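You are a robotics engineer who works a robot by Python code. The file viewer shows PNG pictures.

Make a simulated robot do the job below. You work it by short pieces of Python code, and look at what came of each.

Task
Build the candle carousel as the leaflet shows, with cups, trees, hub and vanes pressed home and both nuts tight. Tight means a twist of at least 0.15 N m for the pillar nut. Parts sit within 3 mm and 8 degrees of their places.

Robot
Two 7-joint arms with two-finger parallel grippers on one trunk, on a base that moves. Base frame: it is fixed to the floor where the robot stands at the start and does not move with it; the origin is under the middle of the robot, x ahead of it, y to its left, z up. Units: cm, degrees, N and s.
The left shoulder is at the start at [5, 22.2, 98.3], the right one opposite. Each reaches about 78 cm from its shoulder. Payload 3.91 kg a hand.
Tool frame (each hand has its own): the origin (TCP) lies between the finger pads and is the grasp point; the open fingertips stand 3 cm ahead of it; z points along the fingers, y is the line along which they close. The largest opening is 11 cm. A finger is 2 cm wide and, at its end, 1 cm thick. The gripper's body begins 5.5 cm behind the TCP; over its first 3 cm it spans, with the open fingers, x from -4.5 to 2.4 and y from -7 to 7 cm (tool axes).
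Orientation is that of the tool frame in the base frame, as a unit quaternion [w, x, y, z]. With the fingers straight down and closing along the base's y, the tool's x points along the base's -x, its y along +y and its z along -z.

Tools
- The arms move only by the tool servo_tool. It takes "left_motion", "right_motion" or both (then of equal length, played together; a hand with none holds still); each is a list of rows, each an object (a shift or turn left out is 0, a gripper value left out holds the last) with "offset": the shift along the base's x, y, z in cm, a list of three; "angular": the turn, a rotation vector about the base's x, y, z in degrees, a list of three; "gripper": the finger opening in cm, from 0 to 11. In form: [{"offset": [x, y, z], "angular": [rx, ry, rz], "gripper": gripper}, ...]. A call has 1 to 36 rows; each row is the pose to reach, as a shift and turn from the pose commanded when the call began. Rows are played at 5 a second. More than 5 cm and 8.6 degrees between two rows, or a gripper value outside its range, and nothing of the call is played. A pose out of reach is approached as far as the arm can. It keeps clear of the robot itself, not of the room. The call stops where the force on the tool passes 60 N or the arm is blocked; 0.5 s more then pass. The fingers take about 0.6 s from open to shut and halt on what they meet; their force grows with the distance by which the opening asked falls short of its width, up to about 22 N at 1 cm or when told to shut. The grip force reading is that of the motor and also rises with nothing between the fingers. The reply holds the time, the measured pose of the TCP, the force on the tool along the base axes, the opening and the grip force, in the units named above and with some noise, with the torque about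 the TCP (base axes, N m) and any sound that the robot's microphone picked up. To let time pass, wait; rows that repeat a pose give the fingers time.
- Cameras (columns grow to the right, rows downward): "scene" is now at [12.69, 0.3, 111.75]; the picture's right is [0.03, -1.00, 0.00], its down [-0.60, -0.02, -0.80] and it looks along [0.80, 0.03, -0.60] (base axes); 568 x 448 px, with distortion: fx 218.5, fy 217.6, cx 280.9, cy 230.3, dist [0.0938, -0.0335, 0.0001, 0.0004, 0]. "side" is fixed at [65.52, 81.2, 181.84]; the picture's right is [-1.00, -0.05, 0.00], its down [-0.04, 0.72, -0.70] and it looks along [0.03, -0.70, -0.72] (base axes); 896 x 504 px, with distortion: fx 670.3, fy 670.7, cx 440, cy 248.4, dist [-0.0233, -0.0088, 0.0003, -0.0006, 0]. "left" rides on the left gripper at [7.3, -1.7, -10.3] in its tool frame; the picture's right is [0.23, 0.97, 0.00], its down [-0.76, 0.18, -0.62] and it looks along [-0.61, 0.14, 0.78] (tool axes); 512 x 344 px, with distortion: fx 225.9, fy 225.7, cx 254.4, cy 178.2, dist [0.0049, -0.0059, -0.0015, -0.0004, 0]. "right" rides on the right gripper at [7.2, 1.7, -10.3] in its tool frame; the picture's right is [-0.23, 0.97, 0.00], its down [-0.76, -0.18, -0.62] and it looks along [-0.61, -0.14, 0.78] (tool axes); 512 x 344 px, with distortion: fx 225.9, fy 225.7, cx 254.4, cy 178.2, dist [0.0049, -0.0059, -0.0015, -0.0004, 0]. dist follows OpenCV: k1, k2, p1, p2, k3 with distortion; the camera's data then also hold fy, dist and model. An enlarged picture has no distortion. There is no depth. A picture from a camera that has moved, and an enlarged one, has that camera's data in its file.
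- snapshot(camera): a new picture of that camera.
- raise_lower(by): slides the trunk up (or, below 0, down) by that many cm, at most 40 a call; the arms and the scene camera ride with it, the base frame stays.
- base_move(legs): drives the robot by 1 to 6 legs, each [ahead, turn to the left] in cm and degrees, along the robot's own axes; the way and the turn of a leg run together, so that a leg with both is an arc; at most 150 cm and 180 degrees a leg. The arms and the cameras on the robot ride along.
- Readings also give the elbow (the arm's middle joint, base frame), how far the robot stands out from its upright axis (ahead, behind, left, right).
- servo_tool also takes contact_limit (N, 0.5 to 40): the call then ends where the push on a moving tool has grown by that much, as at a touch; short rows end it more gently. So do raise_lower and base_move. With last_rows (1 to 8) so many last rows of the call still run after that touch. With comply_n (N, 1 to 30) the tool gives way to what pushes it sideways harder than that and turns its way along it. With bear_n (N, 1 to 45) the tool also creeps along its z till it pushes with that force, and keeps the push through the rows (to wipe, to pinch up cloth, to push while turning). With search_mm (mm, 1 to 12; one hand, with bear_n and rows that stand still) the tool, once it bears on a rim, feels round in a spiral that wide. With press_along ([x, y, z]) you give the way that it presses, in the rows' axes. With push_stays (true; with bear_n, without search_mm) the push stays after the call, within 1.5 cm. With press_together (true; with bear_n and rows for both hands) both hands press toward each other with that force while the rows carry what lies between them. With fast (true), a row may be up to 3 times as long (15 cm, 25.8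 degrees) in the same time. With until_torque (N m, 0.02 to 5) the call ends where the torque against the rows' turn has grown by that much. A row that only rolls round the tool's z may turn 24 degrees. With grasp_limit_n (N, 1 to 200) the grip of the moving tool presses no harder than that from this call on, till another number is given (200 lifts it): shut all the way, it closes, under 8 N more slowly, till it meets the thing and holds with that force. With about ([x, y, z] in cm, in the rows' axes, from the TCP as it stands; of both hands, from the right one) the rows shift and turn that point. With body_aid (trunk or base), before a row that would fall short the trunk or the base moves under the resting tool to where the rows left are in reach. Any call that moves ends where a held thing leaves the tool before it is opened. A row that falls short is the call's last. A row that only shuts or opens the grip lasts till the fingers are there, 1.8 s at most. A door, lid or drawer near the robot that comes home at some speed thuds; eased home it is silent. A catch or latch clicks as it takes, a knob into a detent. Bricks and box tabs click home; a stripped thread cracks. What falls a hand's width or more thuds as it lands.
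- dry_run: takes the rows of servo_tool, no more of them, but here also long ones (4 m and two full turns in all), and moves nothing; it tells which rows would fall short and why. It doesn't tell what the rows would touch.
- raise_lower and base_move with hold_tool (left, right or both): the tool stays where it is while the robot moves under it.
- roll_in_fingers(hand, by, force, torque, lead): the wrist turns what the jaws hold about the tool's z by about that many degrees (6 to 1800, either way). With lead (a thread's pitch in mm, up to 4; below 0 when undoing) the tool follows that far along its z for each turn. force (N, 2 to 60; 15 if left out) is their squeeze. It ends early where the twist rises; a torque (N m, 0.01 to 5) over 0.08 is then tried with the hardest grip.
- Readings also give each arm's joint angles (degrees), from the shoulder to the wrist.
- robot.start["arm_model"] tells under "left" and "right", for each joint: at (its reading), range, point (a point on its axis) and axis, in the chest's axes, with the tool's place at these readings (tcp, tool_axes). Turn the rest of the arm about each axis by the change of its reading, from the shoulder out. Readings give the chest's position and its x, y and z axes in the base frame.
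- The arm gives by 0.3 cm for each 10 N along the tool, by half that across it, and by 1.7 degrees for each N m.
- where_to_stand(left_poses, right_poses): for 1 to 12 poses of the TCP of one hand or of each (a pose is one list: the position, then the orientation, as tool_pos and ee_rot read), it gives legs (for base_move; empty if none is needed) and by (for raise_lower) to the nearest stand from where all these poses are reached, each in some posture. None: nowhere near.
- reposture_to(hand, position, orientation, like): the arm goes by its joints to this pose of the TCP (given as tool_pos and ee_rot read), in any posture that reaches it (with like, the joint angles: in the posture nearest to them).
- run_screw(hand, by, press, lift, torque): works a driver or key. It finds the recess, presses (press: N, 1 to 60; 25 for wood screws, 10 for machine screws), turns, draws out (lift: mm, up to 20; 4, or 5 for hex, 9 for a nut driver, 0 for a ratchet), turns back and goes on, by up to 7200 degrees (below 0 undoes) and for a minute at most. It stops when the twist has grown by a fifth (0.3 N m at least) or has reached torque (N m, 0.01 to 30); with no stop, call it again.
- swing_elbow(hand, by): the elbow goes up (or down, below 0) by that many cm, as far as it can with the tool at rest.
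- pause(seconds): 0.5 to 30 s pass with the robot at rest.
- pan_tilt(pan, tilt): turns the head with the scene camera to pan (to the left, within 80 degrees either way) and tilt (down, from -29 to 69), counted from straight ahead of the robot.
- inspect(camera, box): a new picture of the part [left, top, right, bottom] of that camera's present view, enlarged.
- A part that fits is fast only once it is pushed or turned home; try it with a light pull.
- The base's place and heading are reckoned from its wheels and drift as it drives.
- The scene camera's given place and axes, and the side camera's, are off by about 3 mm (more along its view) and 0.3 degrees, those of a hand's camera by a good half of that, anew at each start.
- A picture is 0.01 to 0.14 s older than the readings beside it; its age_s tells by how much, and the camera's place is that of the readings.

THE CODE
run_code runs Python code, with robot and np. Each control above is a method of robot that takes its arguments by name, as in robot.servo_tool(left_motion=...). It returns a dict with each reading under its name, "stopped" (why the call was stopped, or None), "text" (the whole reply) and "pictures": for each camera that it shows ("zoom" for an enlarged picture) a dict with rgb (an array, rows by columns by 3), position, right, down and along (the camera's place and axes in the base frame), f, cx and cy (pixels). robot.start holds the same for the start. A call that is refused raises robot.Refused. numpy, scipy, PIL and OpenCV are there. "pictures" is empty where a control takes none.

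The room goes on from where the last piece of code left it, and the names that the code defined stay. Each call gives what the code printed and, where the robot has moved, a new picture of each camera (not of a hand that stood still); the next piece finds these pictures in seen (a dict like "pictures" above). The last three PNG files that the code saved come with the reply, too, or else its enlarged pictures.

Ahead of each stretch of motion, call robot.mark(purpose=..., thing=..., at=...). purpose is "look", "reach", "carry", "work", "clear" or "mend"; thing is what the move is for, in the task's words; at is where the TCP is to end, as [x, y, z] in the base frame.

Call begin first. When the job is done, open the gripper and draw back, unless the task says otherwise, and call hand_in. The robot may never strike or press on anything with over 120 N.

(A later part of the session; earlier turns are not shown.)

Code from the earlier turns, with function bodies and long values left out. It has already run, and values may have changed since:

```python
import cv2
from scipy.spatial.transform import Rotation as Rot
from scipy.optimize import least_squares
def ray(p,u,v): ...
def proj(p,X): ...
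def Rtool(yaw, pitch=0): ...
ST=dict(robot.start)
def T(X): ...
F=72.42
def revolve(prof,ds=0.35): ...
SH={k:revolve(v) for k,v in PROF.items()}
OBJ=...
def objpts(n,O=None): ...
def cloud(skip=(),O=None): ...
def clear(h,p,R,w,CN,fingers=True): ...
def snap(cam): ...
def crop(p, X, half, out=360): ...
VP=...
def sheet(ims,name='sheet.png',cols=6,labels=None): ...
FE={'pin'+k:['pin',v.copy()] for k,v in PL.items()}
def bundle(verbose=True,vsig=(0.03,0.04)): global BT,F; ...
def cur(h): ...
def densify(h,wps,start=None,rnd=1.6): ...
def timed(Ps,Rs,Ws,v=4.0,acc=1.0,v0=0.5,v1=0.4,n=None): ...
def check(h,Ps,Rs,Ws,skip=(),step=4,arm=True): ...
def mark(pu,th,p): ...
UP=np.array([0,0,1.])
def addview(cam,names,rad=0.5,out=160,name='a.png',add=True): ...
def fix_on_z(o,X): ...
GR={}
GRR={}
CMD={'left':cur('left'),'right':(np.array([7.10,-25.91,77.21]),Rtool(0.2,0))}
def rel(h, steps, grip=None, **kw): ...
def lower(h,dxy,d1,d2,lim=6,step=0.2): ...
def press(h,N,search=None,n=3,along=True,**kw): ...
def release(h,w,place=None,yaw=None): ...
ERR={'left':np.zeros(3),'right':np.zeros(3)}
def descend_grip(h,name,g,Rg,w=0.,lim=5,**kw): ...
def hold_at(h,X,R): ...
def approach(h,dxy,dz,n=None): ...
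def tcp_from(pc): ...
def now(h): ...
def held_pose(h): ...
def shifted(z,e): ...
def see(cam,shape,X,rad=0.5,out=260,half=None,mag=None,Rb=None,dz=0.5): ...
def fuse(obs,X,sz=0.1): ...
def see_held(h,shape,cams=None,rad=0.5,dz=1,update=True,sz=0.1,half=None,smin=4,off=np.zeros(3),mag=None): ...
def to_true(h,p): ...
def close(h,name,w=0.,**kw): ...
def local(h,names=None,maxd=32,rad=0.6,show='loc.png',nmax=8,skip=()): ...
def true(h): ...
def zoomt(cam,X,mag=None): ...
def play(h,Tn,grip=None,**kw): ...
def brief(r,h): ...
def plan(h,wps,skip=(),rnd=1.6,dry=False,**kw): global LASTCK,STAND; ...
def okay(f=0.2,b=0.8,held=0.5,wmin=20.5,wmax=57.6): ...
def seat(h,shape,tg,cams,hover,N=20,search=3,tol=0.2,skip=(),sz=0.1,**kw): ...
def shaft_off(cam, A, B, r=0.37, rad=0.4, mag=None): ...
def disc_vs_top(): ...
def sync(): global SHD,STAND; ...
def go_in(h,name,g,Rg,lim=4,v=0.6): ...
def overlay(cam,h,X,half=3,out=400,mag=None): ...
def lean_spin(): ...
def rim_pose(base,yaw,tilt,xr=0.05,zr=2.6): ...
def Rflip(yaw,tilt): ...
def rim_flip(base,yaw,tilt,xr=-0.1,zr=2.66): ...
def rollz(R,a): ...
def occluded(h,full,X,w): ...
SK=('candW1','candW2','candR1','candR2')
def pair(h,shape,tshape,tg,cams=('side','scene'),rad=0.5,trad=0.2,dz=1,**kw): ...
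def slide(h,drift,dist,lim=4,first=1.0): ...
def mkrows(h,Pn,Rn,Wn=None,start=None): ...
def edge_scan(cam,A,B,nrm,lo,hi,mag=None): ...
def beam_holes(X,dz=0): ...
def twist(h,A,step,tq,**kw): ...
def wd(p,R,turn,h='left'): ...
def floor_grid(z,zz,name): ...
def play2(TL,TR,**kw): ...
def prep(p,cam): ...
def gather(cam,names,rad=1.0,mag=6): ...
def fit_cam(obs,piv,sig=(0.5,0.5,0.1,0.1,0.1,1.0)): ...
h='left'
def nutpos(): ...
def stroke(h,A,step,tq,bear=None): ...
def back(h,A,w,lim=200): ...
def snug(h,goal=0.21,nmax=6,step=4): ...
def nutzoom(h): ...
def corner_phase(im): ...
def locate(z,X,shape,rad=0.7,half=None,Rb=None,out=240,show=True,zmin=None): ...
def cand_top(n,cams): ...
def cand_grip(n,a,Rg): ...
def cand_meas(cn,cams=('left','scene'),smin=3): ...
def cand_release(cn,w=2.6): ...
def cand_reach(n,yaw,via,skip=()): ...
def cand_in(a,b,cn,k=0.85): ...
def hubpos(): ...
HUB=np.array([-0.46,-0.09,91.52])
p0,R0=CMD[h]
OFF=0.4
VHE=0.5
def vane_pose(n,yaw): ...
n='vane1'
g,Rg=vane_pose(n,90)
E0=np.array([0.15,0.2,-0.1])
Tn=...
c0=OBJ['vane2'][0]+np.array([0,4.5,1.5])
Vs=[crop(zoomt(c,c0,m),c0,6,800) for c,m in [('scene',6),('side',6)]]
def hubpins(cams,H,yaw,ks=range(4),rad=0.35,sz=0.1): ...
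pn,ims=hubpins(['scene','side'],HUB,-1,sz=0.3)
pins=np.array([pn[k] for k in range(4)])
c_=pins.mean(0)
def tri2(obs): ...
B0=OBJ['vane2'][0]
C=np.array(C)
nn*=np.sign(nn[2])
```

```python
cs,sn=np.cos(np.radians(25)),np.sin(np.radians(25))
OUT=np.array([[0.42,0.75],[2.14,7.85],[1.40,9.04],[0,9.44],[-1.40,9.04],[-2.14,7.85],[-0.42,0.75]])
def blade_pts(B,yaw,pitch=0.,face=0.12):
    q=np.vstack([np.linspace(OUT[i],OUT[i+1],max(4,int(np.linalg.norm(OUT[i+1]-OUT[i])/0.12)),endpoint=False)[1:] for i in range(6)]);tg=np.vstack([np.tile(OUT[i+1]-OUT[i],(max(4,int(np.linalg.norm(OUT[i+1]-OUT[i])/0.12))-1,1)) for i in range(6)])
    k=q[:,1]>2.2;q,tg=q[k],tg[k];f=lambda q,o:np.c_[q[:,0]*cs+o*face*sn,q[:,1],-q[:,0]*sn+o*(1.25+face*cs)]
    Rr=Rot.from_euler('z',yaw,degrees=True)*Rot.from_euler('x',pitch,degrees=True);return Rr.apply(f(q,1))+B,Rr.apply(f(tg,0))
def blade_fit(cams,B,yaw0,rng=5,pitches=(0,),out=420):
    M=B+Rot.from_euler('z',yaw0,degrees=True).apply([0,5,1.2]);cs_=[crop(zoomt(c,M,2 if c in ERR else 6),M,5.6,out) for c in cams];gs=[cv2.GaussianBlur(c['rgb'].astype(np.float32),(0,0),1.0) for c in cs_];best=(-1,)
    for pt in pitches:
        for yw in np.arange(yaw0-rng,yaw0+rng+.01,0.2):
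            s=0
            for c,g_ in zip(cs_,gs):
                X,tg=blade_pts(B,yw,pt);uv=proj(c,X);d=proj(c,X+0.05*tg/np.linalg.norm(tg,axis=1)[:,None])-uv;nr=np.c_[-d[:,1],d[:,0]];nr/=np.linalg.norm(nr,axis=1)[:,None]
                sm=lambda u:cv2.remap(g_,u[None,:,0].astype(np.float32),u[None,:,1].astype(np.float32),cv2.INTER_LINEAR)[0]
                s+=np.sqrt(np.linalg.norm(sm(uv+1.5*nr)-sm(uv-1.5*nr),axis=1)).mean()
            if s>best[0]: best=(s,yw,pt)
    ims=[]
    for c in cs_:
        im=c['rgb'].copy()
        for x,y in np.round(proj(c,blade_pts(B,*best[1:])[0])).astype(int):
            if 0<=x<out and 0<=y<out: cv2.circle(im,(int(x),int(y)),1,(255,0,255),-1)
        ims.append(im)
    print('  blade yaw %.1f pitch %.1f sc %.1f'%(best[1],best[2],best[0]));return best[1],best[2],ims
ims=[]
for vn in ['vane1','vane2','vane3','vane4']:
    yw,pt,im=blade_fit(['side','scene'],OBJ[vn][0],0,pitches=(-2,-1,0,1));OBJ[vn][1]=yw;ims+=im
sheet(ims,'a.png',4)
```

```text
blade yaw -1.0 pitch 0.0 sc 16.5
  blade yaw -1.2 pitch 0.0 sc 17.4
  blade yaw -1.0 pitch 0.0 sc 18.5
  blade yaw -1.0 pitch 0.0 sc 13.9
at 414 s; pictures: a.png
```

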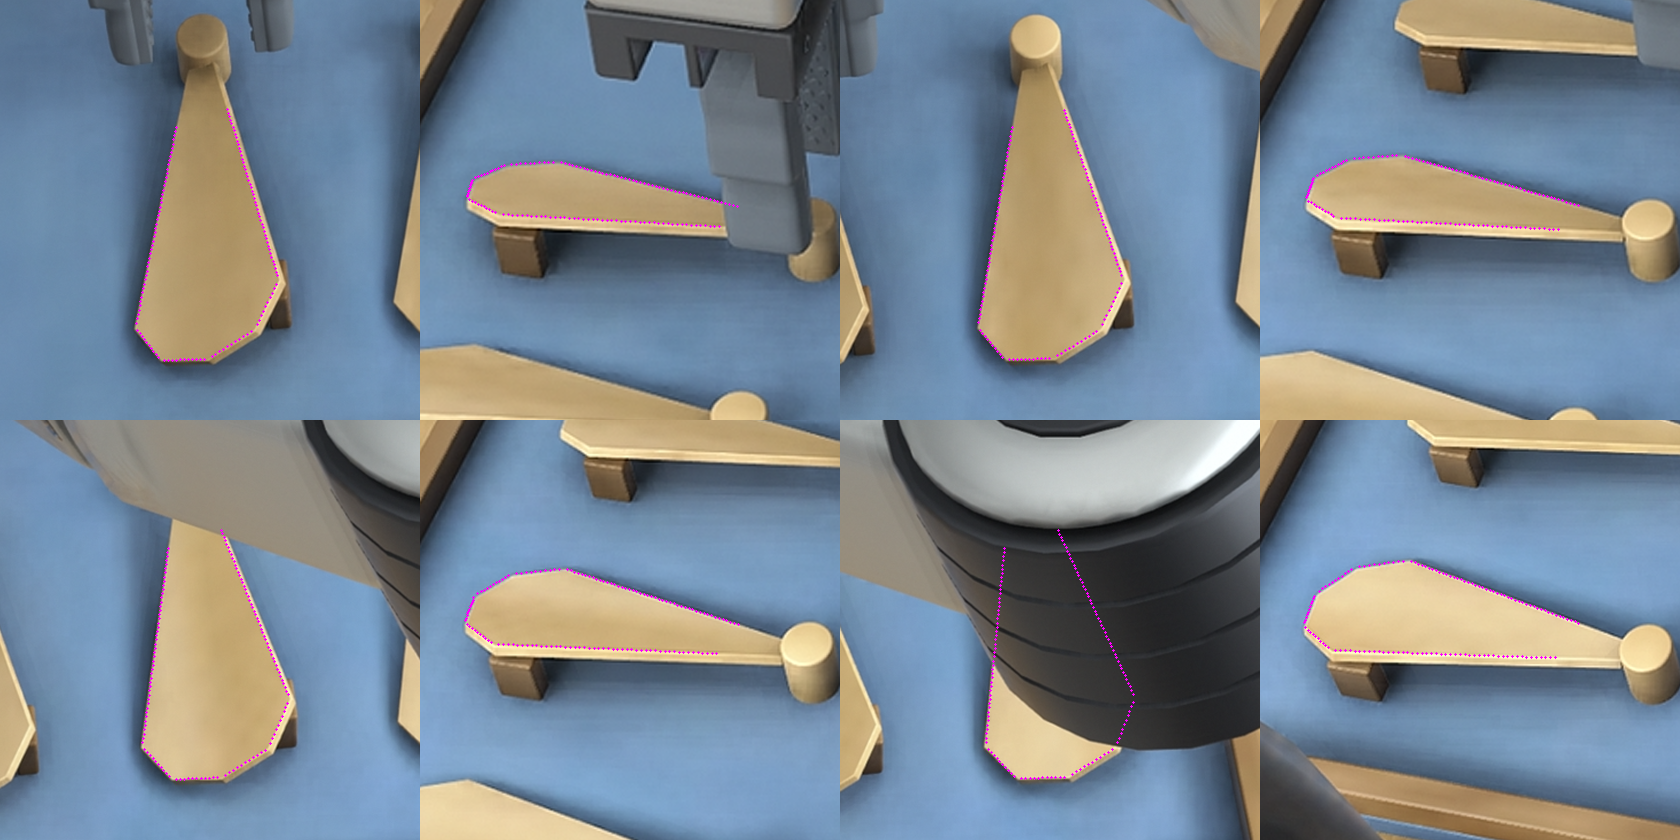

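```python
OFF=0.35;HUB=np.array([-0.46,-0.08,91.48]);HYAW=-0.9;OBJ['hub']=[HUB.copy(),HYAW];FE.pop('hub',None)
def pinpos(k): an=np.radians(HYAW+90*k);return HUB+[1.91*np.cos(an),1.91*np.sin(an),1.7]
def vane_grip(n,Rg):
    Xn,o=see(h,'vane',OBJ[n][0],0.4,dz=1)
    if o['sc']>4 and np.linalg.norm(Xn-OBJ[n][0])<0.25: OBJ[n][0]=np.r_[Xn[:2],F]
    g=OBJ[n][0]+np.array([0,OFF,VHE+3])
    if not descend_grip(h,n,g,Rg,lim=3): return False
    local(h,maxd=40,skip=SK,show=None);p,R=true(h);GR[h]=R.inv().apply(OBJ[n][0]-p);GR[h][1]=0
    a,ims=see_held(h,'vane',[h],dz=1,sz=0.05);yw,pt,i2=blade_fit(['side','scene'],a,OBJ[n][1],rng=4,pitches=(-3,-2,-1,0,1,2,3));GRR[h]=R.inv()*Rot.from_euler('z',yw,degrees=True);sheet(ims+i2,'b.png')
    return 1.1<ST[h+'_opening']<1.5 and abs(pt)<2.5
def vane_target(k,hover):
    Rv=Rot.from_euler('z',HYAW+90*k-90,degrees=True);Rt=Rv*GRR[h].inv();yaw=np.degrees(np.arctan2(*(-Rt.as_matrix()[1::-1,0])));Rp=Rtool(yaw,0)
    return hold_at(h,pinpos(k)+(0.82+hover)*UP,Rp),Rp,yaw
def vane_meas(k,free,cams=('left','scene')):
    local(h,maxd=40,skip=SK,show=None);X,Rb=held_pose(h);ims=[];res={}
    for c in cams:
        Xv,o=see(c,'vane',X,0.5,dz=1);ims.append(o['im']);res[c]=[o,[]]
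        for j in free:
            Xp,op=see(c,'hpin',pinpos(j),0.45,dz=0.4);ims.append(op['im']);res[c][1].append((j,op))
    return X,res,ims
n='vane1'
if vane_grip(n,Rg):
    k=0;pp,Rp,yaw=vane_target(k,0.8);E0=np.array([-0.1,0.0,-0.1]);pp=pp-E0;p0,R0=CMD[h];print(yaw)
    Tn=plan(h,[(p0+5*UP,R0),(np.array([11.5,10,92.]),Rtool(60,0)),(np.array([6,3,100.]),Rtool(15,0)),(pp+np.array([0.3,0.2,2.2]),Rp),(pp,Rp)],dry=True)
    if okay():
        mark('carry','vane',hold_at(h,pinpos(k),Rp));r=play(h,Tn);print(T(ST['left_elbow']))
        X,res,ims=vane_meas(k,[0,1,2,3]);sheet(ims,'a.png',5)
```

```text
seen left vane [13.54 14.95 72.67] sc 7.2
check {'f': (3.52, 'finger', 'vane2', 1.0), 'b': (4, '', '', 0.0), 'held': (9,), 'arm': (9,), 'w': (43.1, 44.0)} 0.0 [60.0, 71.0, -82.0, 91.0, -100.0, 70.0, -38.0] rows 5
t 415.0 left [13.45 15.13 76.41] yaw 89.7 tilt -0.1 F [ 0.3  0.7 -0.4] M [ 0.01 -0.01  0.01] open 2.61 grip 0.0 q [60, 72, -82, 91, -100, 70, -38]
   miss [-0.06  0.04 -0.05]
t 415.6 left [13.45 15.14 76.39] yaw 89.7 tilt -0.1 F [ 0.6  0.  -0.2] M [0.   0.02 0.03] open 1.31 grip 22.4 q [60, 72, -82, 91, -100, 70, -38]
local left [ 0.12  0.06 -0.25  0.02 -0.16  0.16] {'vane2': 0.02, 'vane3': 0.01, 'holdcandR2': 0.02} dropped []
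   in tool [0.36 0.04 3.5 ]
local left [ 0.12  0.06 -0.25  0.02 -0.16  0.16] {'vane2': 0.02, 'vane3': 0.01, 'holdcandR2': 0.02} dropped []
  seen left vane [13.57 14.96 72.67] sc 4.1
held [13.57 14.96 72.67] in tool [0.35 0.02 3.5 ] was [0.36 0.   3.5 ]
  blade yaw -0.4 pitch 0.0 sc 16.7
-0.5055710924864631
check {'f': (1.47, 'tip', 'hub', 1.0), 'b': (4, '', '', 0.0), 'held': (0.97, 'hub', 1.0), 'arm': (9,), 'w': (34.5, 44.0)} 0.0 [84.0, 57.0, -70.0, 116.0, -86.0, 105.0, -90.0] rows 16
dry: every row is in reach
t 419.3 left [ 1.9  -0.07 98.32] yaw -0.8 tilt 0.1 F [-0.   1.1  0.3] M [ 0.    0.   -0.01] open 1.31 grip 22.1 q [81, 56, -67, 116, -88, 106, -90]
   miss [-0.    0.06 -0.08]
[  0.08  27.74 109.13]
local left [-0.07 -0.04 -0.13 -0.03 -0.14  0.01] {'nutL': 0.03, 'nutR': 0.01, 'vane3': 0.01} dropped []
  seen left vane [ 1.61  0.08 94.57] sc 6.1
  seen left hpin [ 1.13 -0.17 93.18] sc 4.3
  seen left hpin [-0.44  1.84 93.18] sc 7.7
  seen left hpin [-2.38 -0.03 93.18] sc 8.6
  seen left hpin [-0.51 -1.97 93.18] sc 8.8
  seen scene vane [ 1.7   0.08 94.57] sc 6.8
  seen scene hpin [ 1.43 -0.11 93.18] sc 6.5
  seen scene hpin [-0.44  1.84 93.18] sc 7.3
  seen scene hpin [-2.38 -0.04 93.18] sc 8.2
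  seen scene hpin [-0.52 -1.98 93.18] sc 7.9
at 419 s; pictures: scene, left, side, b.png, a.png
```

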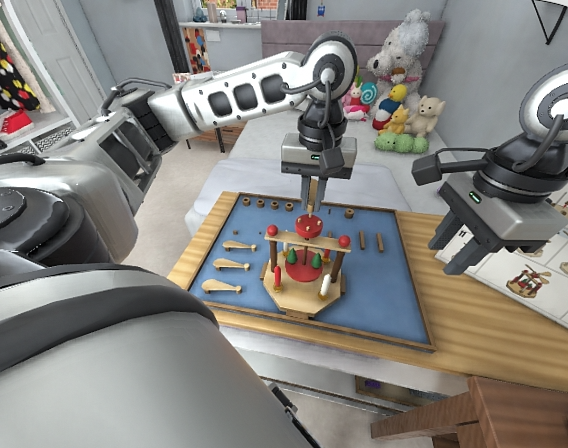

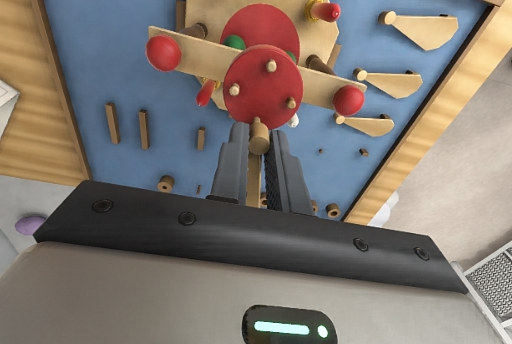

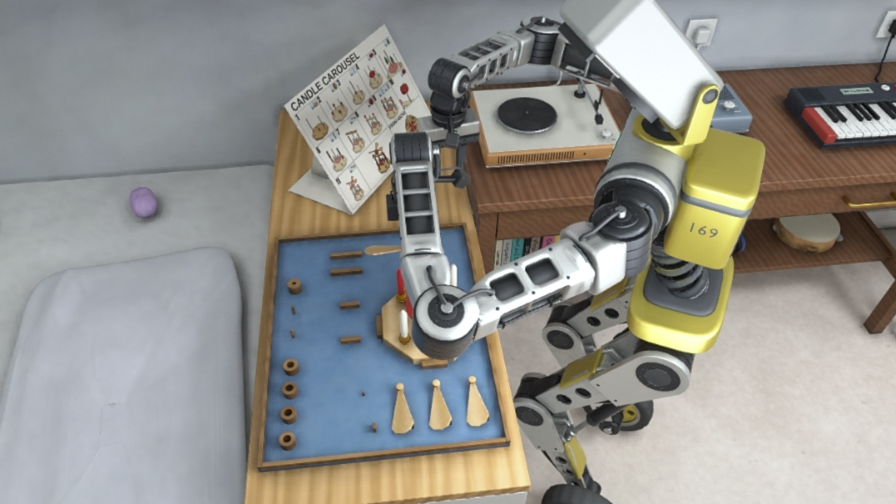

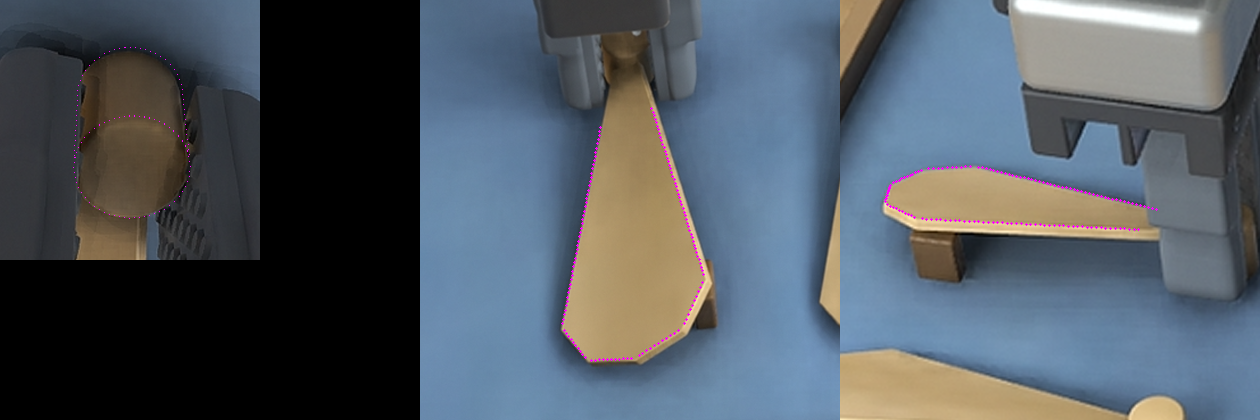

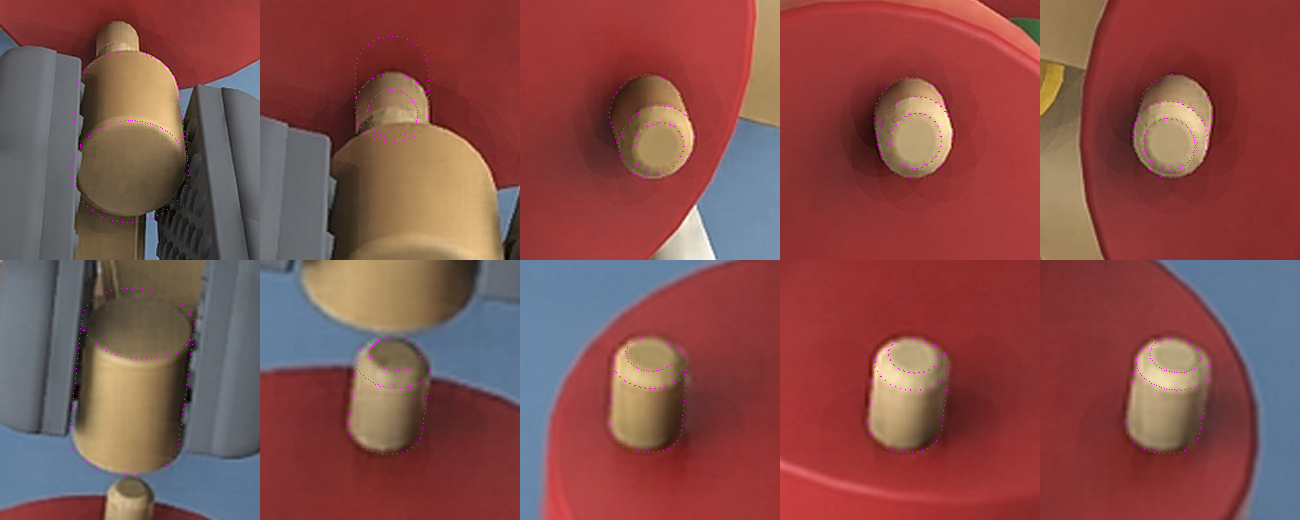

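```python
def vane_off(k,free,cams=('left','scene'),smin=4.5):
    global HUB,HYAW
    X,res,ims=vane_meas(k,free,cams);ob=[res[c][0] for c in cams if res[c][0]['sc']>3.5];a=fuse(ob,X,0.15)
    P_=[];K=[]
    for c in cams:
        for j,op in res[c][1]:
            if op['sc']>smin: P_.append(fix_on_z(op,pinpos(j))[:2]);K.append(j)
    P_=np.array(P_);K=np.array(K)
    def rs(x):
        an=np.radians(x[2]+90*K);return np.r_[((x[:2]+1.91*np.c_[np.cos(an),np.sin(an)]-P_)/0.03).ravel(),(x[:2]-HUB[:2])/0.1,(x[2]-HYAW)/5] if len(K) else np.r_[x[:2]-HUB[:2],x[2]-HYAW]
    x=least_squares(rs,np.r_[HUB[:2],HYAW],loss='soft_l1').x;an=np.radians(x[2]+90*k);pin=np.r_[x[:2]+1.91*np.array([np.cos(an),np.sin(an)]),HUB[2]+1.7]
    print('hub',x.round(2),'boss',a,'pred',X,'offset',a-pin);return a-pin,x,ims
def vane_press(dxy,hgt,lim=6):
    n=int(np.ceil((hgt+0.55)/0.15));r=rel(h,[[dxy[0],dxy[1],-0.15*(i+1)] for i in range(n)],contact_limit=lim);return r
r=approach(h,np.array([-0.13,-0.18]),0.42)
d,x,ims=vane_off(k,[1,2,3])
if np.linalg.norm(d[:2])<0.12:
    r=vane_press(-d[:2]*0.6,d[2]);d,x,i2=vane_off(k,[1,2,3]);ims+=i2
sheet(ims,'a.png',8)
```

```text
t 419.9 left [ 1.8  -0.22 97.85] yaw -0.7 tilt 0.0 F [-0.1  0.  -0.3] M [-0.01 -0.01 -0.02] open 1.31 grip 21.9 q [81, 56, -68, 116, -88, 106, -90]
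   miss [ 0.03  0.09 -0.13]
local left [-0.14 -0.01 -0.21 -0.05 -0.12 -0.04] {'nutR': 0.01, 'nutL': 0.02, 'vane3': 0.01, 'vane4': 0.01} dropped []
  seen left vane [ 1.41 -0.18 94.21] sc 6.2
  seen left hpin [-0.46  1.84 93.18] sc 7.2
  seen left hpin [-2.39 -0.04 93.18] sc 8.6
  seen left hpin [-0.52 -1.97 93.18] sc 9.4
  seen scene vane [ 1.58 -0.15 94.21] sc 6.4
  seen scene hpin [-0.44  1.84 93.18] sc 7.4
  seen scene hpin [-2.38 -0.04 93.18] sc 8.2
  seen scene hpin [-0.52 -1.98 93.18] sc 8.0
hub [-0.48 -0.07 -0.98] boss [ 1.38 -0.17 94.33] pred [ 1.42 -0.15 94.21] offset [-0.04 -0.07  1.15]
t 422.7 left [ 1.94 -0.31 96.72] yaw -0.7 tilt 0.0 F [-0.  -1.4  1. ] M [0.02 0.02 0.  ] open 1.31 grip 21.7 q [80, 56, -68, 116, -89, 104, -90]
   >> heard: snap | stopped in row 11 (left hand): the force on the tool changed by as much as was asked; the commanded pose now lies on the row's line, as far along as the tool got
   miss [ 0.14 -0.04  0.54]
local left [ 0.03  0.01 -0.19 -0.06 -0.25 -0.01] {'nutL': 0.01, 'nutR': 0.01, 'vane3': 0.01, 'vane2': 0.03, 'vane4': 0.02} dropped []
  seen left vane [ 1.46 -0.09 93.04] sc 6.7
  seen left hpin [-0.39  1.86 93.18] sc 7.5
  seen left hpin [-2.35  0.01 93.18] sc 8.6
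  seen left hpin [-0.51 -1.95 93.18] sc 9.4
  seen scene vane [ 1.61 -0.02 93.04] sc 6.3
  seen scene hpin [-0.4   1.88 93.18] sc 7.2
  seen scene hpin [-2.35  0.02 93.18] sc 7.8
  seen scene hpin [-0.51 -1.94 93.18] sc 8.2
hub [-0.45 -0.04 -1.63] boss [ 1.45 -0.06 93.13] pred [ 1.46 -0.07 93.04] offset [-0.01  0.03 -0.05]
at 423 s; pictures: scene, left, side
```

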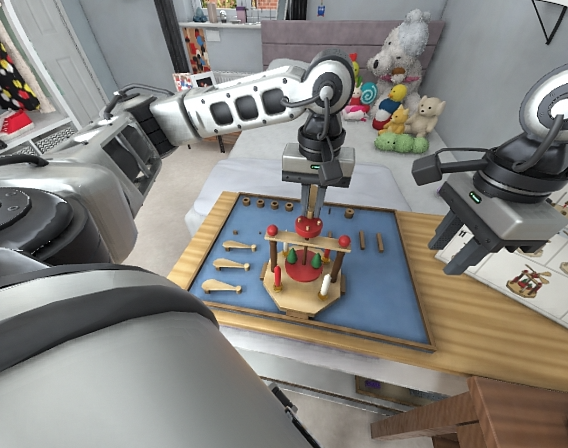

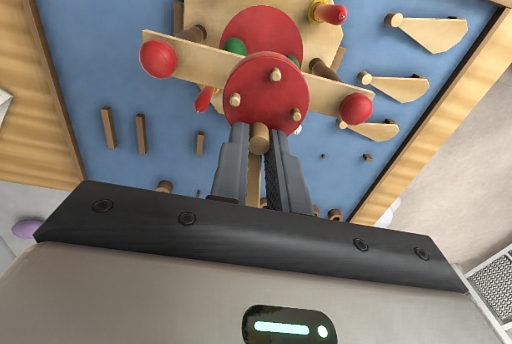

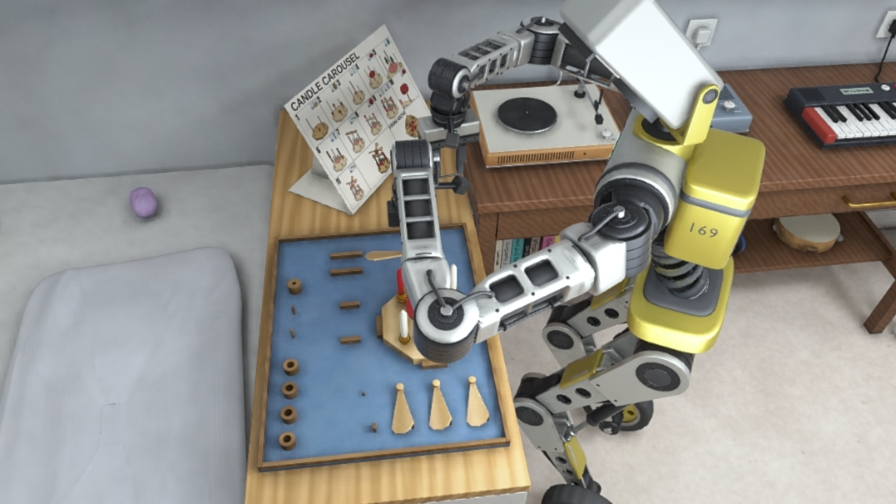

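```python
def vane_release(k,x):
    global HUB,HYAW
    HYAW=float(x[2]);yv=held_pose(h)[1].as_euler('zyx',degrees=True)[0];print('vane yaw vs radial',round((yv-(HYAW+90*k-90)+180)%360-180,1));OBJ['hub'][1]=HYAW
    mark('clear','vane',cur(h)[0]+4*UP);release(h,2.3,place=pinpos(k));CMD[h]=cur(h) if np.linalg.norm(cur(h)[0]-CMD[h][0])>0.3 else CMD[h]
def vane_reach(n,yaw,via,E):
    g=OBJ[n][0]+np.array([0,OFF,VHE+3]);Rg=Rtool(yaw,0)
    Tn=plan(h,via+[(g-E+6.5*UP,Rg,2.6),(g-E+2.6*UP,Rg,2.6)],skip=(n,),dry=True)
    if not okay(): return None
    mark('reach','vane',g);r=play(h,Tn);local(h,maxd=40,skip=SK,show=None);print(true(h)[0]-g,'elbow',T(ST['left_elbow']));return None if r['stopped'] else Rg
def rotor_state(done):
    global HUB,HYAW
    free=[j for j in range(4) if j not in done];pn,ims=hubpins(['scene'],HUB,HYAW,ks=free,sz=0.01,rad=0.5)
    for j,vn in done.items():
        ob=[see(c,'vane',pinpos(j),0.5,dz=1)[1] for c in ['scene','side']];pn[j]=fuse([o for o in ob if o['sc']>4.5],pinpos(j),0.15);ims+=[o['im'] for o in ob]
    P_=np.array([pn[j] for j in range(4)]);c_=P_.mean(0);an=[(np.degrees(np.arctan2((p-c_)[1],(p-c_)[0]))-90*j+180)%360-180 for j,p in enumerate(P_)];print('rotor centre',c_,'angles',np.round(an,1),'z',P_[:,2].round(2))
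    HYAW=float(np.mean(an));HUB=np.r_[c_[:2],HUB[2]];OBJ['hub']=[HUB.copy(),HYAW]
    for j,vn in done.items():
        yw,pt,im=blade_fit(['scene','side'],pn[j],HYAW+90*j-90,rng=6,pitches=(-4,-3,-2,-1,0,1,2));OBJ[vn]=[pn[j],yw];print('  ',vn,'off radial %.1f'%(yw-(HYAW+90*j-90)));ims+=im
    sheet(ims,'a.png',5)
DONE={0:'vane1'}
vane_release(k,x);p0,R0=CMD[h];n='vane2'
Rg=vane_reach(n,90,[(p0+np.array([0,0,4.2]),R0,2.3),(p0+np.array([2.5,8,4.5]),Rtool(35,0),2.6),(np.array([6.5,15.5,92.]),Rtool(78,0),2.6)],np.array([0.1,0.1,-0.2]))
rotor_state(DONE)
```

```text
vane yaw vs radial 0.6
t 423.2 left [ 1.94 -0.31 96.71] yaw -0.7 tilt 0.0 F [-0.  -0.7 -0.1] M [-0.04  0.02 -0.02] open 2.31 grip 0.1 q [80, 56, -68, 116, -89, 104, -90]
check {'f': (-0.21, 'tip', 'hub', 0.0), 'b': (3.61, 'cam', 'vane1', 0.93), 'held': (9,), 'arm': (7.1, 'nutL', 1.0), 'w': (33.7, 36.6)} 0.01 [59.0, 81.0, -82.0, 111.0, -103.0, 71.0, -27.0] rows 17
dry: every row is in reach
NOT RUN
  seen scene hpin [-0.32  1.84 93.18] sc 7.8
  seen scene hpin [-2.27 -0.02 93.18] sc 8.3
  seen scene hpin [-0.44 -1.98 93.18] sc 9.2
  seen scene vane [ 1.52 -0.11 93.18] sc 7.3
  seen side vane [ 1.21  0.14 93.18] sc 3.8
rotor centre [-0.38 -0.07 93.18] angles [-1.5 -1.8 -1.5 -1.9] z [93.19 93.18 93.18 93.18]
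  blade yaw -90.9 pitch -1.0 sc 11.7
   vane1 off radial 0.8
at 423 s; pictures: scene, left, side
```

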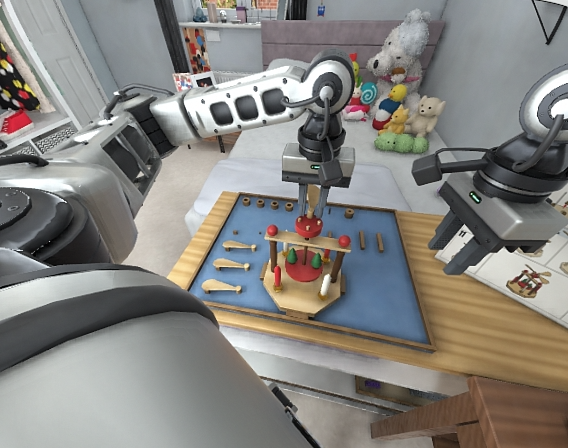

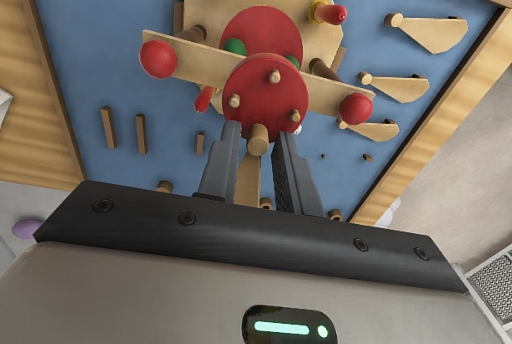

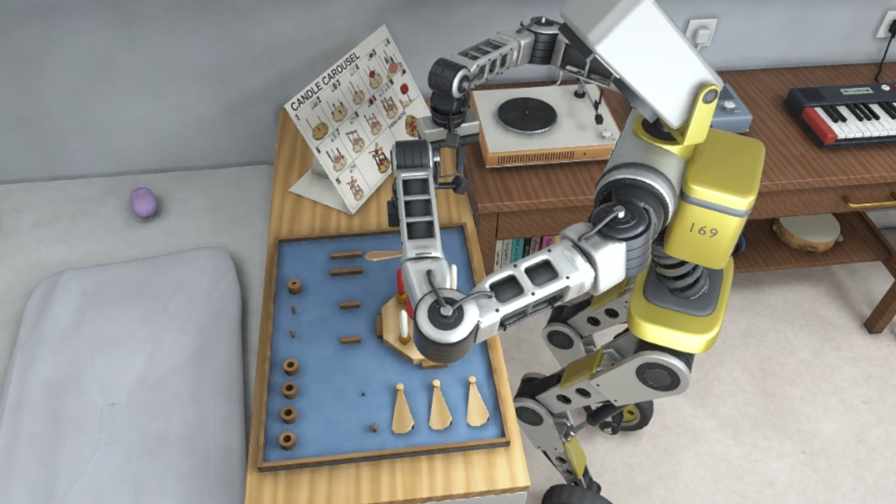

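```python
SH['hub']=np.vstack([revolve([(0,0),(2.7,0),(2.7,1.7),(0,1.7)])]+[revolve([(0.3,0),(0.3,0.82),(0,0.82)])+[1.91*np.cos(a_),1.91*np.sin(a_),1.7] for a_ in np.radians([0,90,180,270])])
Rg=vane_reach(n,90,[(p0+np.array([0,0,4.4]),R0,2.3),(p0+np.array([2.5,8,4.7]),Rtool(35,0),2.6),(np.array([6.5,15.5,92.]),Rtool(78,0),2.6)],np.array([0.1,0.1,-0.2]))
rotor_state(DONE)
```

```text
check {'f': (0.26, 'tip', 'vane1', 0.0), 'b': (3.57, 'cam', 'vane1', 0.93), 'held': (9,), 'arm': (7.1, 'nutL', 1.0), 'w': (33.7, 36.6)} 0.01 [59.0, 81.0, -82.0, 111.0, -103.0, 71.0, -27.0] rows 17
dry: every row is in reach
t 427.0 left [ 6.59 15.37 78.66] yaw 89.8 tilt 0.2 F [-0.2  0.3  0.9] M [ 0.   -0.04 -0.04] open 2.53 grip 0.0 q [55, 81, -78, 111, -104, 71, -27]
   miss [ 0.02  0.12 -0.31]
local left [ 0.14  0.02 -0.25  0.   -0.08 -0.  ] {'vane2': 0.01, 'vane3': 0.01, 'vane4': 0.01} dropped []
[-0.12  0.18  2.42] elbow [ -7.93  38.79 107.5 ]
  seen scene hpin [-0.33  1.84 93.18] sc 7.8
  seen scene hpin [-2.28 -0.02 93.18] sc 8.1
  seen scene hpin [-0.44 -1.98 93.18] sc 8.2
  seen scene vane [ 1.35 -0.13 93.18] sc 8.1
  seen side vane [ 1.58 -0.   93.18] sc 8.4
rotor centre [-0.37 -0.07 93.15] angles [-1.7 -1.4 -1.6 -1.9] z [93.04 93.18 93.18 93.18]
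  blade yaw -91.1 pitch 0.0 sc 13.9
   vane1 off radial 0.6
at 427 s; pictures: scene, left, side
```

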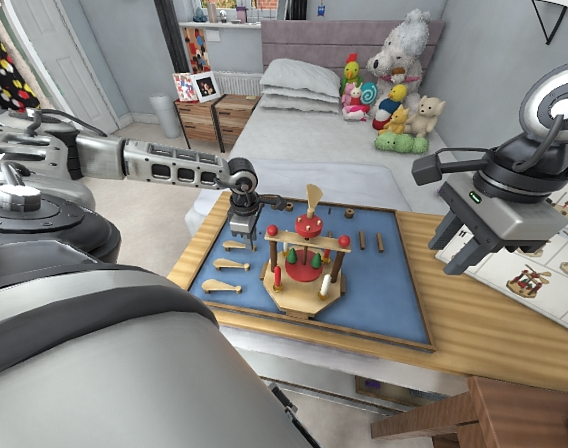

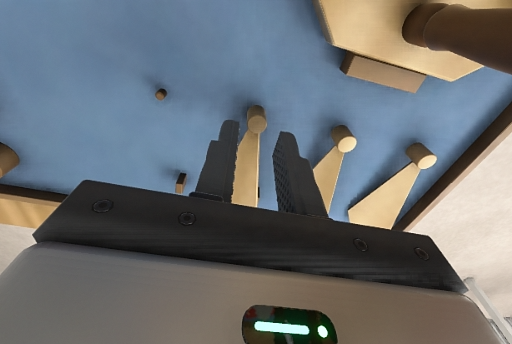

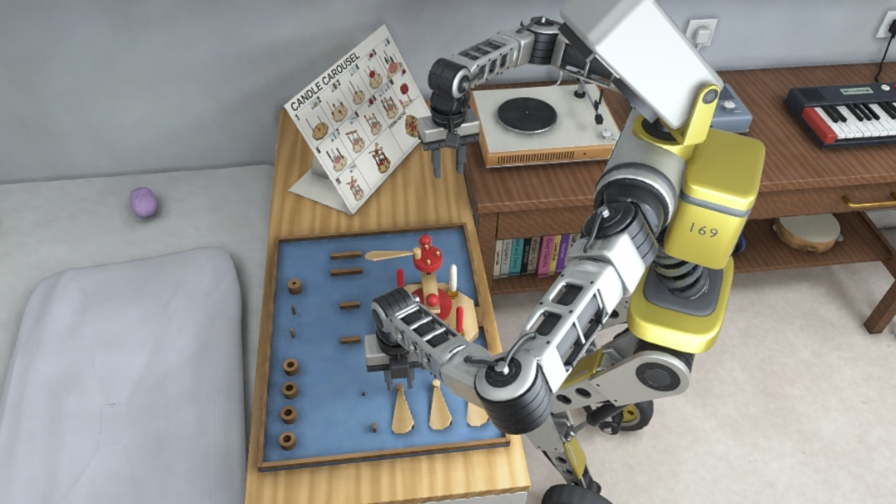

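```python
if vane_grip(n,Rg):
    k=2;pp,Rp,yaw=vane_target(k,0.8);E0=np.array([0.05,0.2,-0.15]);pp=pp-E0;p0,R0=CMD[h];print(yaw)
    Tn=plan(h,[(p0+5*UP,R0),(np.array([5,14,93.]),Rtool(110,0)),(np.array([0.5,7,101.]),Rtool(152,0)),(pp+np.array([0.1,0.4,2.6]),Rp),(pp,Rp)],dry=True)
    if okay():
        mark('carry','vane',hold_at(h,pinpos(k),Rp));r=play(h,Tn);print(T(ST['left_elbow']))
        d,x,ims=vane_off(k,[1,3]);sheet(ims+[crop(zoomt(c,pinpos(k),m),pinpos(k)+UP,3,260)['rgb'] for c,m in [('left',3),('scene',6),('side',6)]],'a.png',3)
```

```text
seen left vane [ 6.7  14.96 72.67] sc 6.6
check {'f': (3.58, 'finger', 'vane3', 1.0), 'b': (3.02, 'cam', 'candW1', 1.0), 'held': (9,), 'arm': (5.7, 'nutL', 1.0), 'w': (36.6, 37.7)} 0.0 [53.0, 79.0, -79.0, 108.0, -105.0, 68.0, -27.0] rows 5
t 428.5 left [ 6.63 14.93 76.52] yaw 89.8 tilt -0.0 F [ 1.   1.1 -0.1] M [-0.01  0.   -0.02] open 2.53 grip 0.0 q [53, 79, -79, 108, -106, 68, -27]
   miss [-0.09 -0.09 -0.03]
t 429.0 left [ 6.63 14.93 76.51] yaw 89.8 tilt -0.0 F [-0.2 -1.2 -0.2] M [-0.02  0.04  0.01] open 1.3 grip 22.2 q [53, 79, -79, 108, -106, 68, -27]
local left [ 0.31  0.11 -0.22  0.01 -0.08 -0.03] {'vane3': 0.0, 'vane4': 0.01} dropped []
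   in tool [0.25 0.   3.7 ]
local left [ 0.31  0.11 -0.22  0.01 -0.08 -0.03] {'vane3': 0.0, 'vane4': 0.01} dropped []
  seen left vane [ 6.62 14.94 72.67] sc 4.1
held [ 6.62 14.94 72.67] in tool [0.27 0.09 3.7 ] was [0.25 0.   3.7 ]
  blade yaw -1.4 pitch 0.0 sc 15.0
179.54728792031668
check {'f': (1.67, 'tip', 'hub', 1.0), 'b': (3.02, 'cam', 'candW1', 0.0), 'held': (0.98, 'hub', 1.0), 'arm': (5.7, 'nutL', 0.0), 'w': (30.8, 37.7)} 0.02 [81.0, 56.0, -65.0, 124.0, -84.0, 107.0, 100.0] rows 17
dry: every row is in reach
t 432.8 left [-2.81 -0.24 98.49] yaw 179.5 tilt 0.1 F [ 1.   0.  -0.3] M [ 0.   -0.04  0.02] open 1.3 grip 22.0 q [78, 55, -62, 125, -85, 109, 100]
   miss [-0.21 -0.11 -0.16]
[  0.07  26.6  107.95]
local left [ 0.06  0.19 -0.13  0.07  0.3  -0.03] {'nutR': 0.03, 'nutL': 0.01, 'cupNL': 0.1, 'vane4': 0.04} dropped []
  seen left vane [-2.38 -0.11 94.78] sc 4.4
  seen left hpin [-0.31  1.85 93.18] sc 6.5
  seen left hpin [-0.4  -1.97 93.18] sc 8.9
  seen scene vane [-2.59  0.   94.78] sc 5.9
  seen scene hpin [-0.32  1.85 93.18] sc 3.2
  seen scene hpin [-0.42 -2.33 93.18] sc 3.4
hub [-0.36 -0.06 -1.4 ] boss [-2.45 -0.06 94.67] pred [-2.47 -0.14 94.78] offset [-0.18 -0.04  1.49]
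at 433 s; pictures: scene, left, side, b.png, a.png
```

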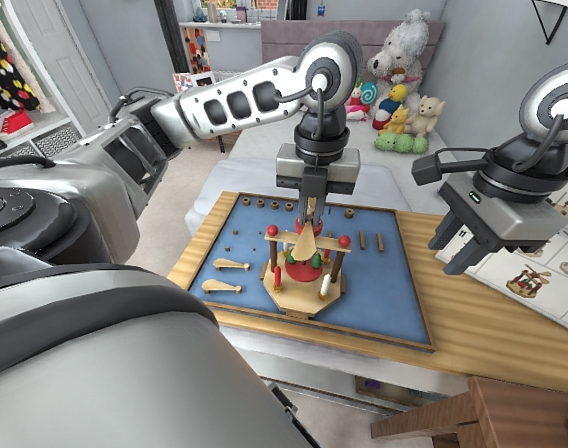

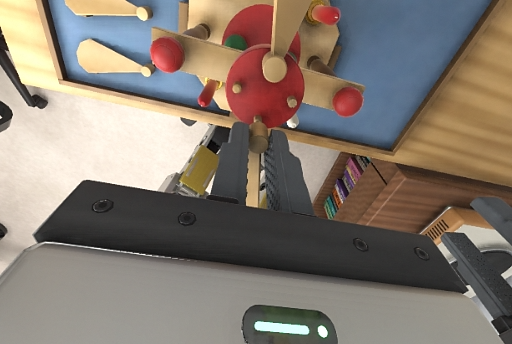

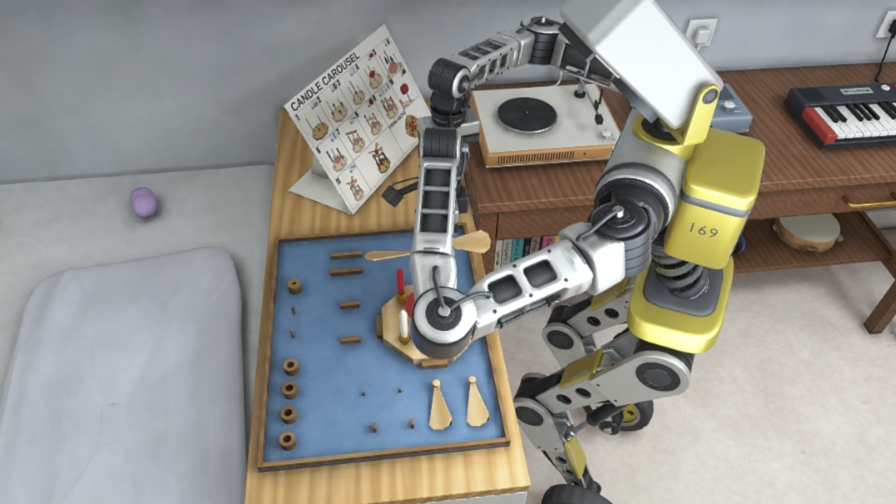

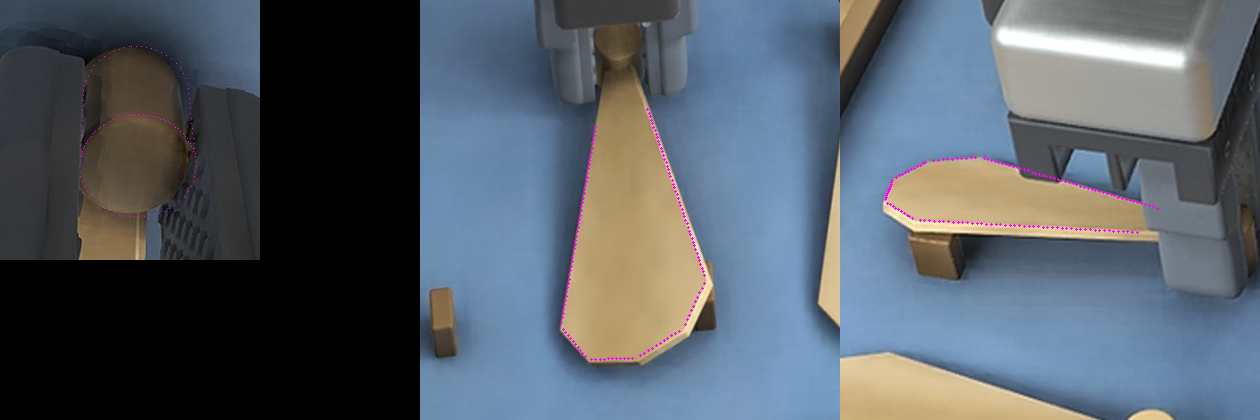

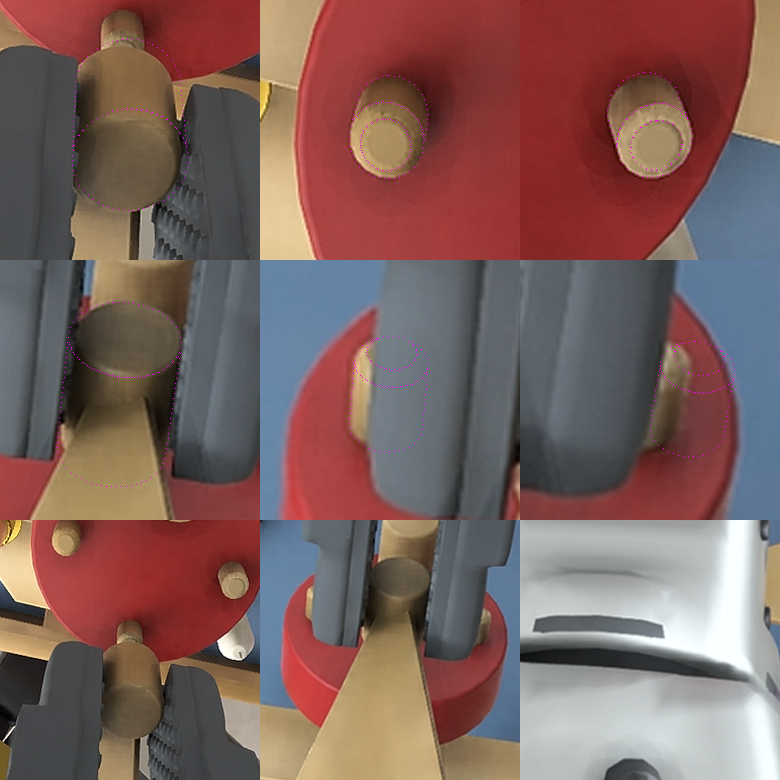

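```python
VP['vane']=[(0.67,0),(0.67,1.86)]
r=approach(h,np.array([0.17,0.0]),0.42)
d,x,ims=vane_off(k,[1,3])
if np.linalg.norm(d[:2])<0.12:
    r=vane_press(-d[:2]*0.6,d[2]);d,x,i2=vane_off(k,[1,3]);ims+=i2
sheet(ims,'a.png',6)
```

```text
t 433.5 left [-2.56 -0.16 98.09] yaw 179.5 tilt 0.1 F [-0.2  1.4 -0.6] M [ 0.02 -0.    0.04] open 1.3 grip 22.2 q [80, 56, -66, 124, -85, 106, 99]
   miss [-0.12 -0.03 -0.14]
local left [ 0.05  0.17 -0.22  0.16  0.07  0.12] {'nutR': 0.03, 'nutL': 0.02, 'cupNL': 0.07, 'vane4': 0.06} dropped []
  seen left vane [-2.2  -0.02 94.31] sc 5.6
  seen left hpin [-0.31  1.83 93.18] sc 7.1
  seen left hpin [-0.39 -1.98 93.18] sc 9.5
  seen scene vane [-2.22  0.   94.31] sc 5.6
  seen scene hpin [-0.35  1.84 93.18] sc 3.2
  seen scene hpin [-0.44 -1.98 93.18] sc 3.6
hub [-0.35 -0.08 -1.28] boss [-2.21 -0.01 94.29] pred [-2.22 -0.11 94.31] offset [0.05 0.02 1.11]
t 436.4 left [-2.56 -0.17 96.87] yaw 179.5 tilt 0.1 F [-0.4 -0.7  0.5] M [-0.05  0.03  0.  ] open 1.3 grip 22.7 q [79, 56, -67, 125, -87, 105, 99]
   >> heard: snap | stopped in row 12 (left hand): the force on the tool changed by as much as was asked; the commanded pose now lies on the row's line, as far along as the tool got
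   miss [-0.09 -0.03  0.44]
local left [ 0.17  0.16 -0.16  0.17  0.14  0.06] {'nutR': 0.01, 'nutL': 0.02, 'vane4': 0.02} dropped []
  seen left vane [-2.35 -0.03 93.09] sc 5.2
  seen left hpin [-0.4   1.86 93.18] sc 6.2
  seen left hpin [-0.5  -1.95 93.18] sc 9.4
  seen scene vane [-2.32  0.   93.09] sc 6.1
  seen scene hpin [-0.78  2.23 93.18] sc 2.8
  seen scene hpin [-0.85 -2.42 93.18] sc 3.1
hub [-0.45 -0.05 -1.48] boss [-2.34 -0.01 93.1 ] pred [-2.37 -0.1  93.09] offset [ 0.02 -0.01 -0.08]
at 436 s; pictures: scene, left, side, a.png
```

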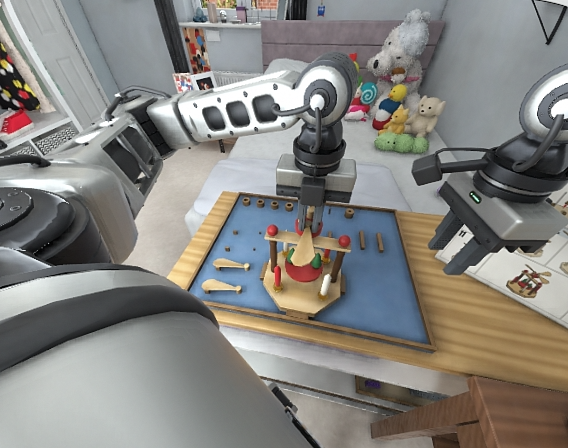

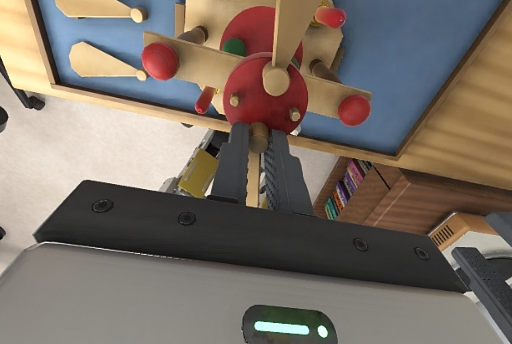

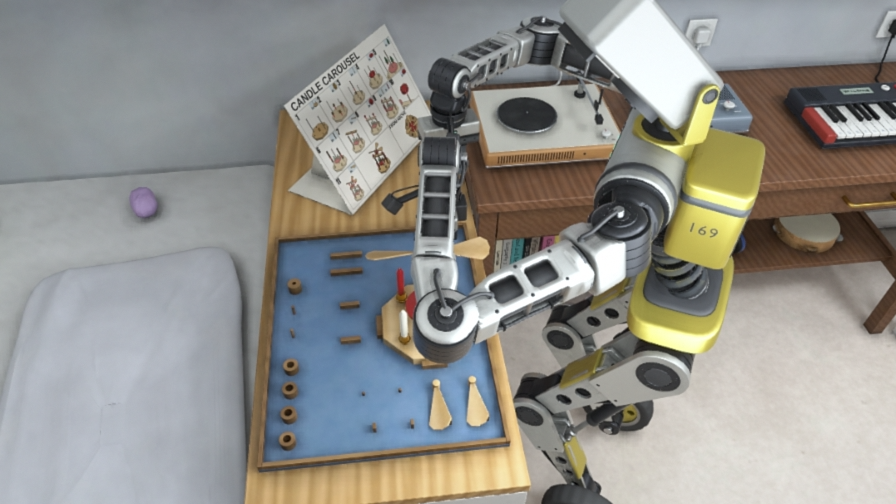

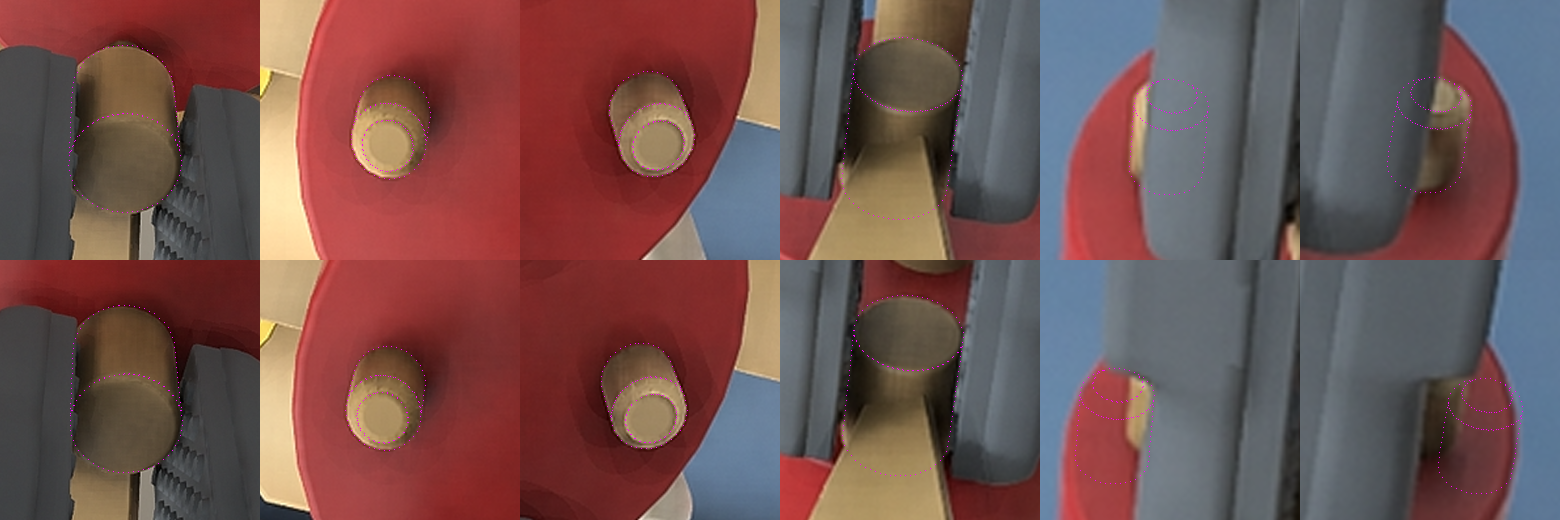

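```python
HUB=np.r_[x[:2],HUB[2]];DONE[2]='vane2'
vane_release(k,x);p0,R0=CMD[h];n='vane3'
Rg=vane_reach(n,270,[(p0+np.array([0,0,4.6]),R0,2.3),(p0+np.array([1,9,5.0]),Rtool(215,0),2.6),(np.array([-0.2,16,94.]),Rtool(258,0),2.6)],np.array([0.0,0.2,-0.2]))
rotor_state(DONE)
```

```text
vane yaw vs radial -0.1
t 436.9 left [-2.64 -0.09 96.93] yaw 179.5 tilt 0.2 F [-0.   0.6  0.3] M [-0.   -0.02  0.01] open 2.31 grip 0.1 q [79, 56, -67, 125, -87, 105, 99]
check {'f': (0.28, 'tip', 'vane2', 0.0), 'b': (1.76, 'box', 'beam', 0.97), 'held': (9,), 'arm': (5.1, 'nutL', 1.0), 'w': (27.4, 31.3)} 0.02 [57.0, 86.0, -86.0, 125.0, -109.0, 68.0, 164.0] rows 18
dry: every row is in reach
t 440.9 left [-0.12 15.25 79.01] yaw -89.9 tilt -0.2 F [ 0.8 -0.3  0.4] M [-0.03  0.02  0.04] open 2.51 grip 0.0 q [53, 86, -81, 125, -109, 69, 164]
   miss [0.03 0.07 0.04]
local left [-0.08  0.08 -0.14  0.03  0.08  0.06] {'vane3': 0.01, 'vane4': 0.0, 'holdcandW2': 0.0} dropped []
[0.01 0.07 2.7 ] elbow [ -9.33  40.   109.06]
  seen scene hpin [-0.39  1.84 93.18] sc 8.2
  seen scene hpin [-0.52 -1.98 93.18] sc 7.9
  seen scene vane [ 1.33 -0.11 93.18] sc 8.3
  seen side vane [ 1.47 -0.07 93.18] sc 8.5
  seen scene vane [-2.43  0.01 93.18] sc 8.5
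  seen side vane [-2.31 -0.02 93.18] sc 7.7
rotor centre [-0.45 -0.07 93.15] angles [-1.6 -1.9 -1.5 -2.2] z [93.1  93.18 93.14 93.18]
  blade yaw -91.8 pitch -1.0 sc 14.4
   vane1 off radial 0.0
  blade yaw 88.4 pitch 0.0 sc 17.7
   vane2 off radial 0.2
at 441 s; pictures: scene, left, side
```

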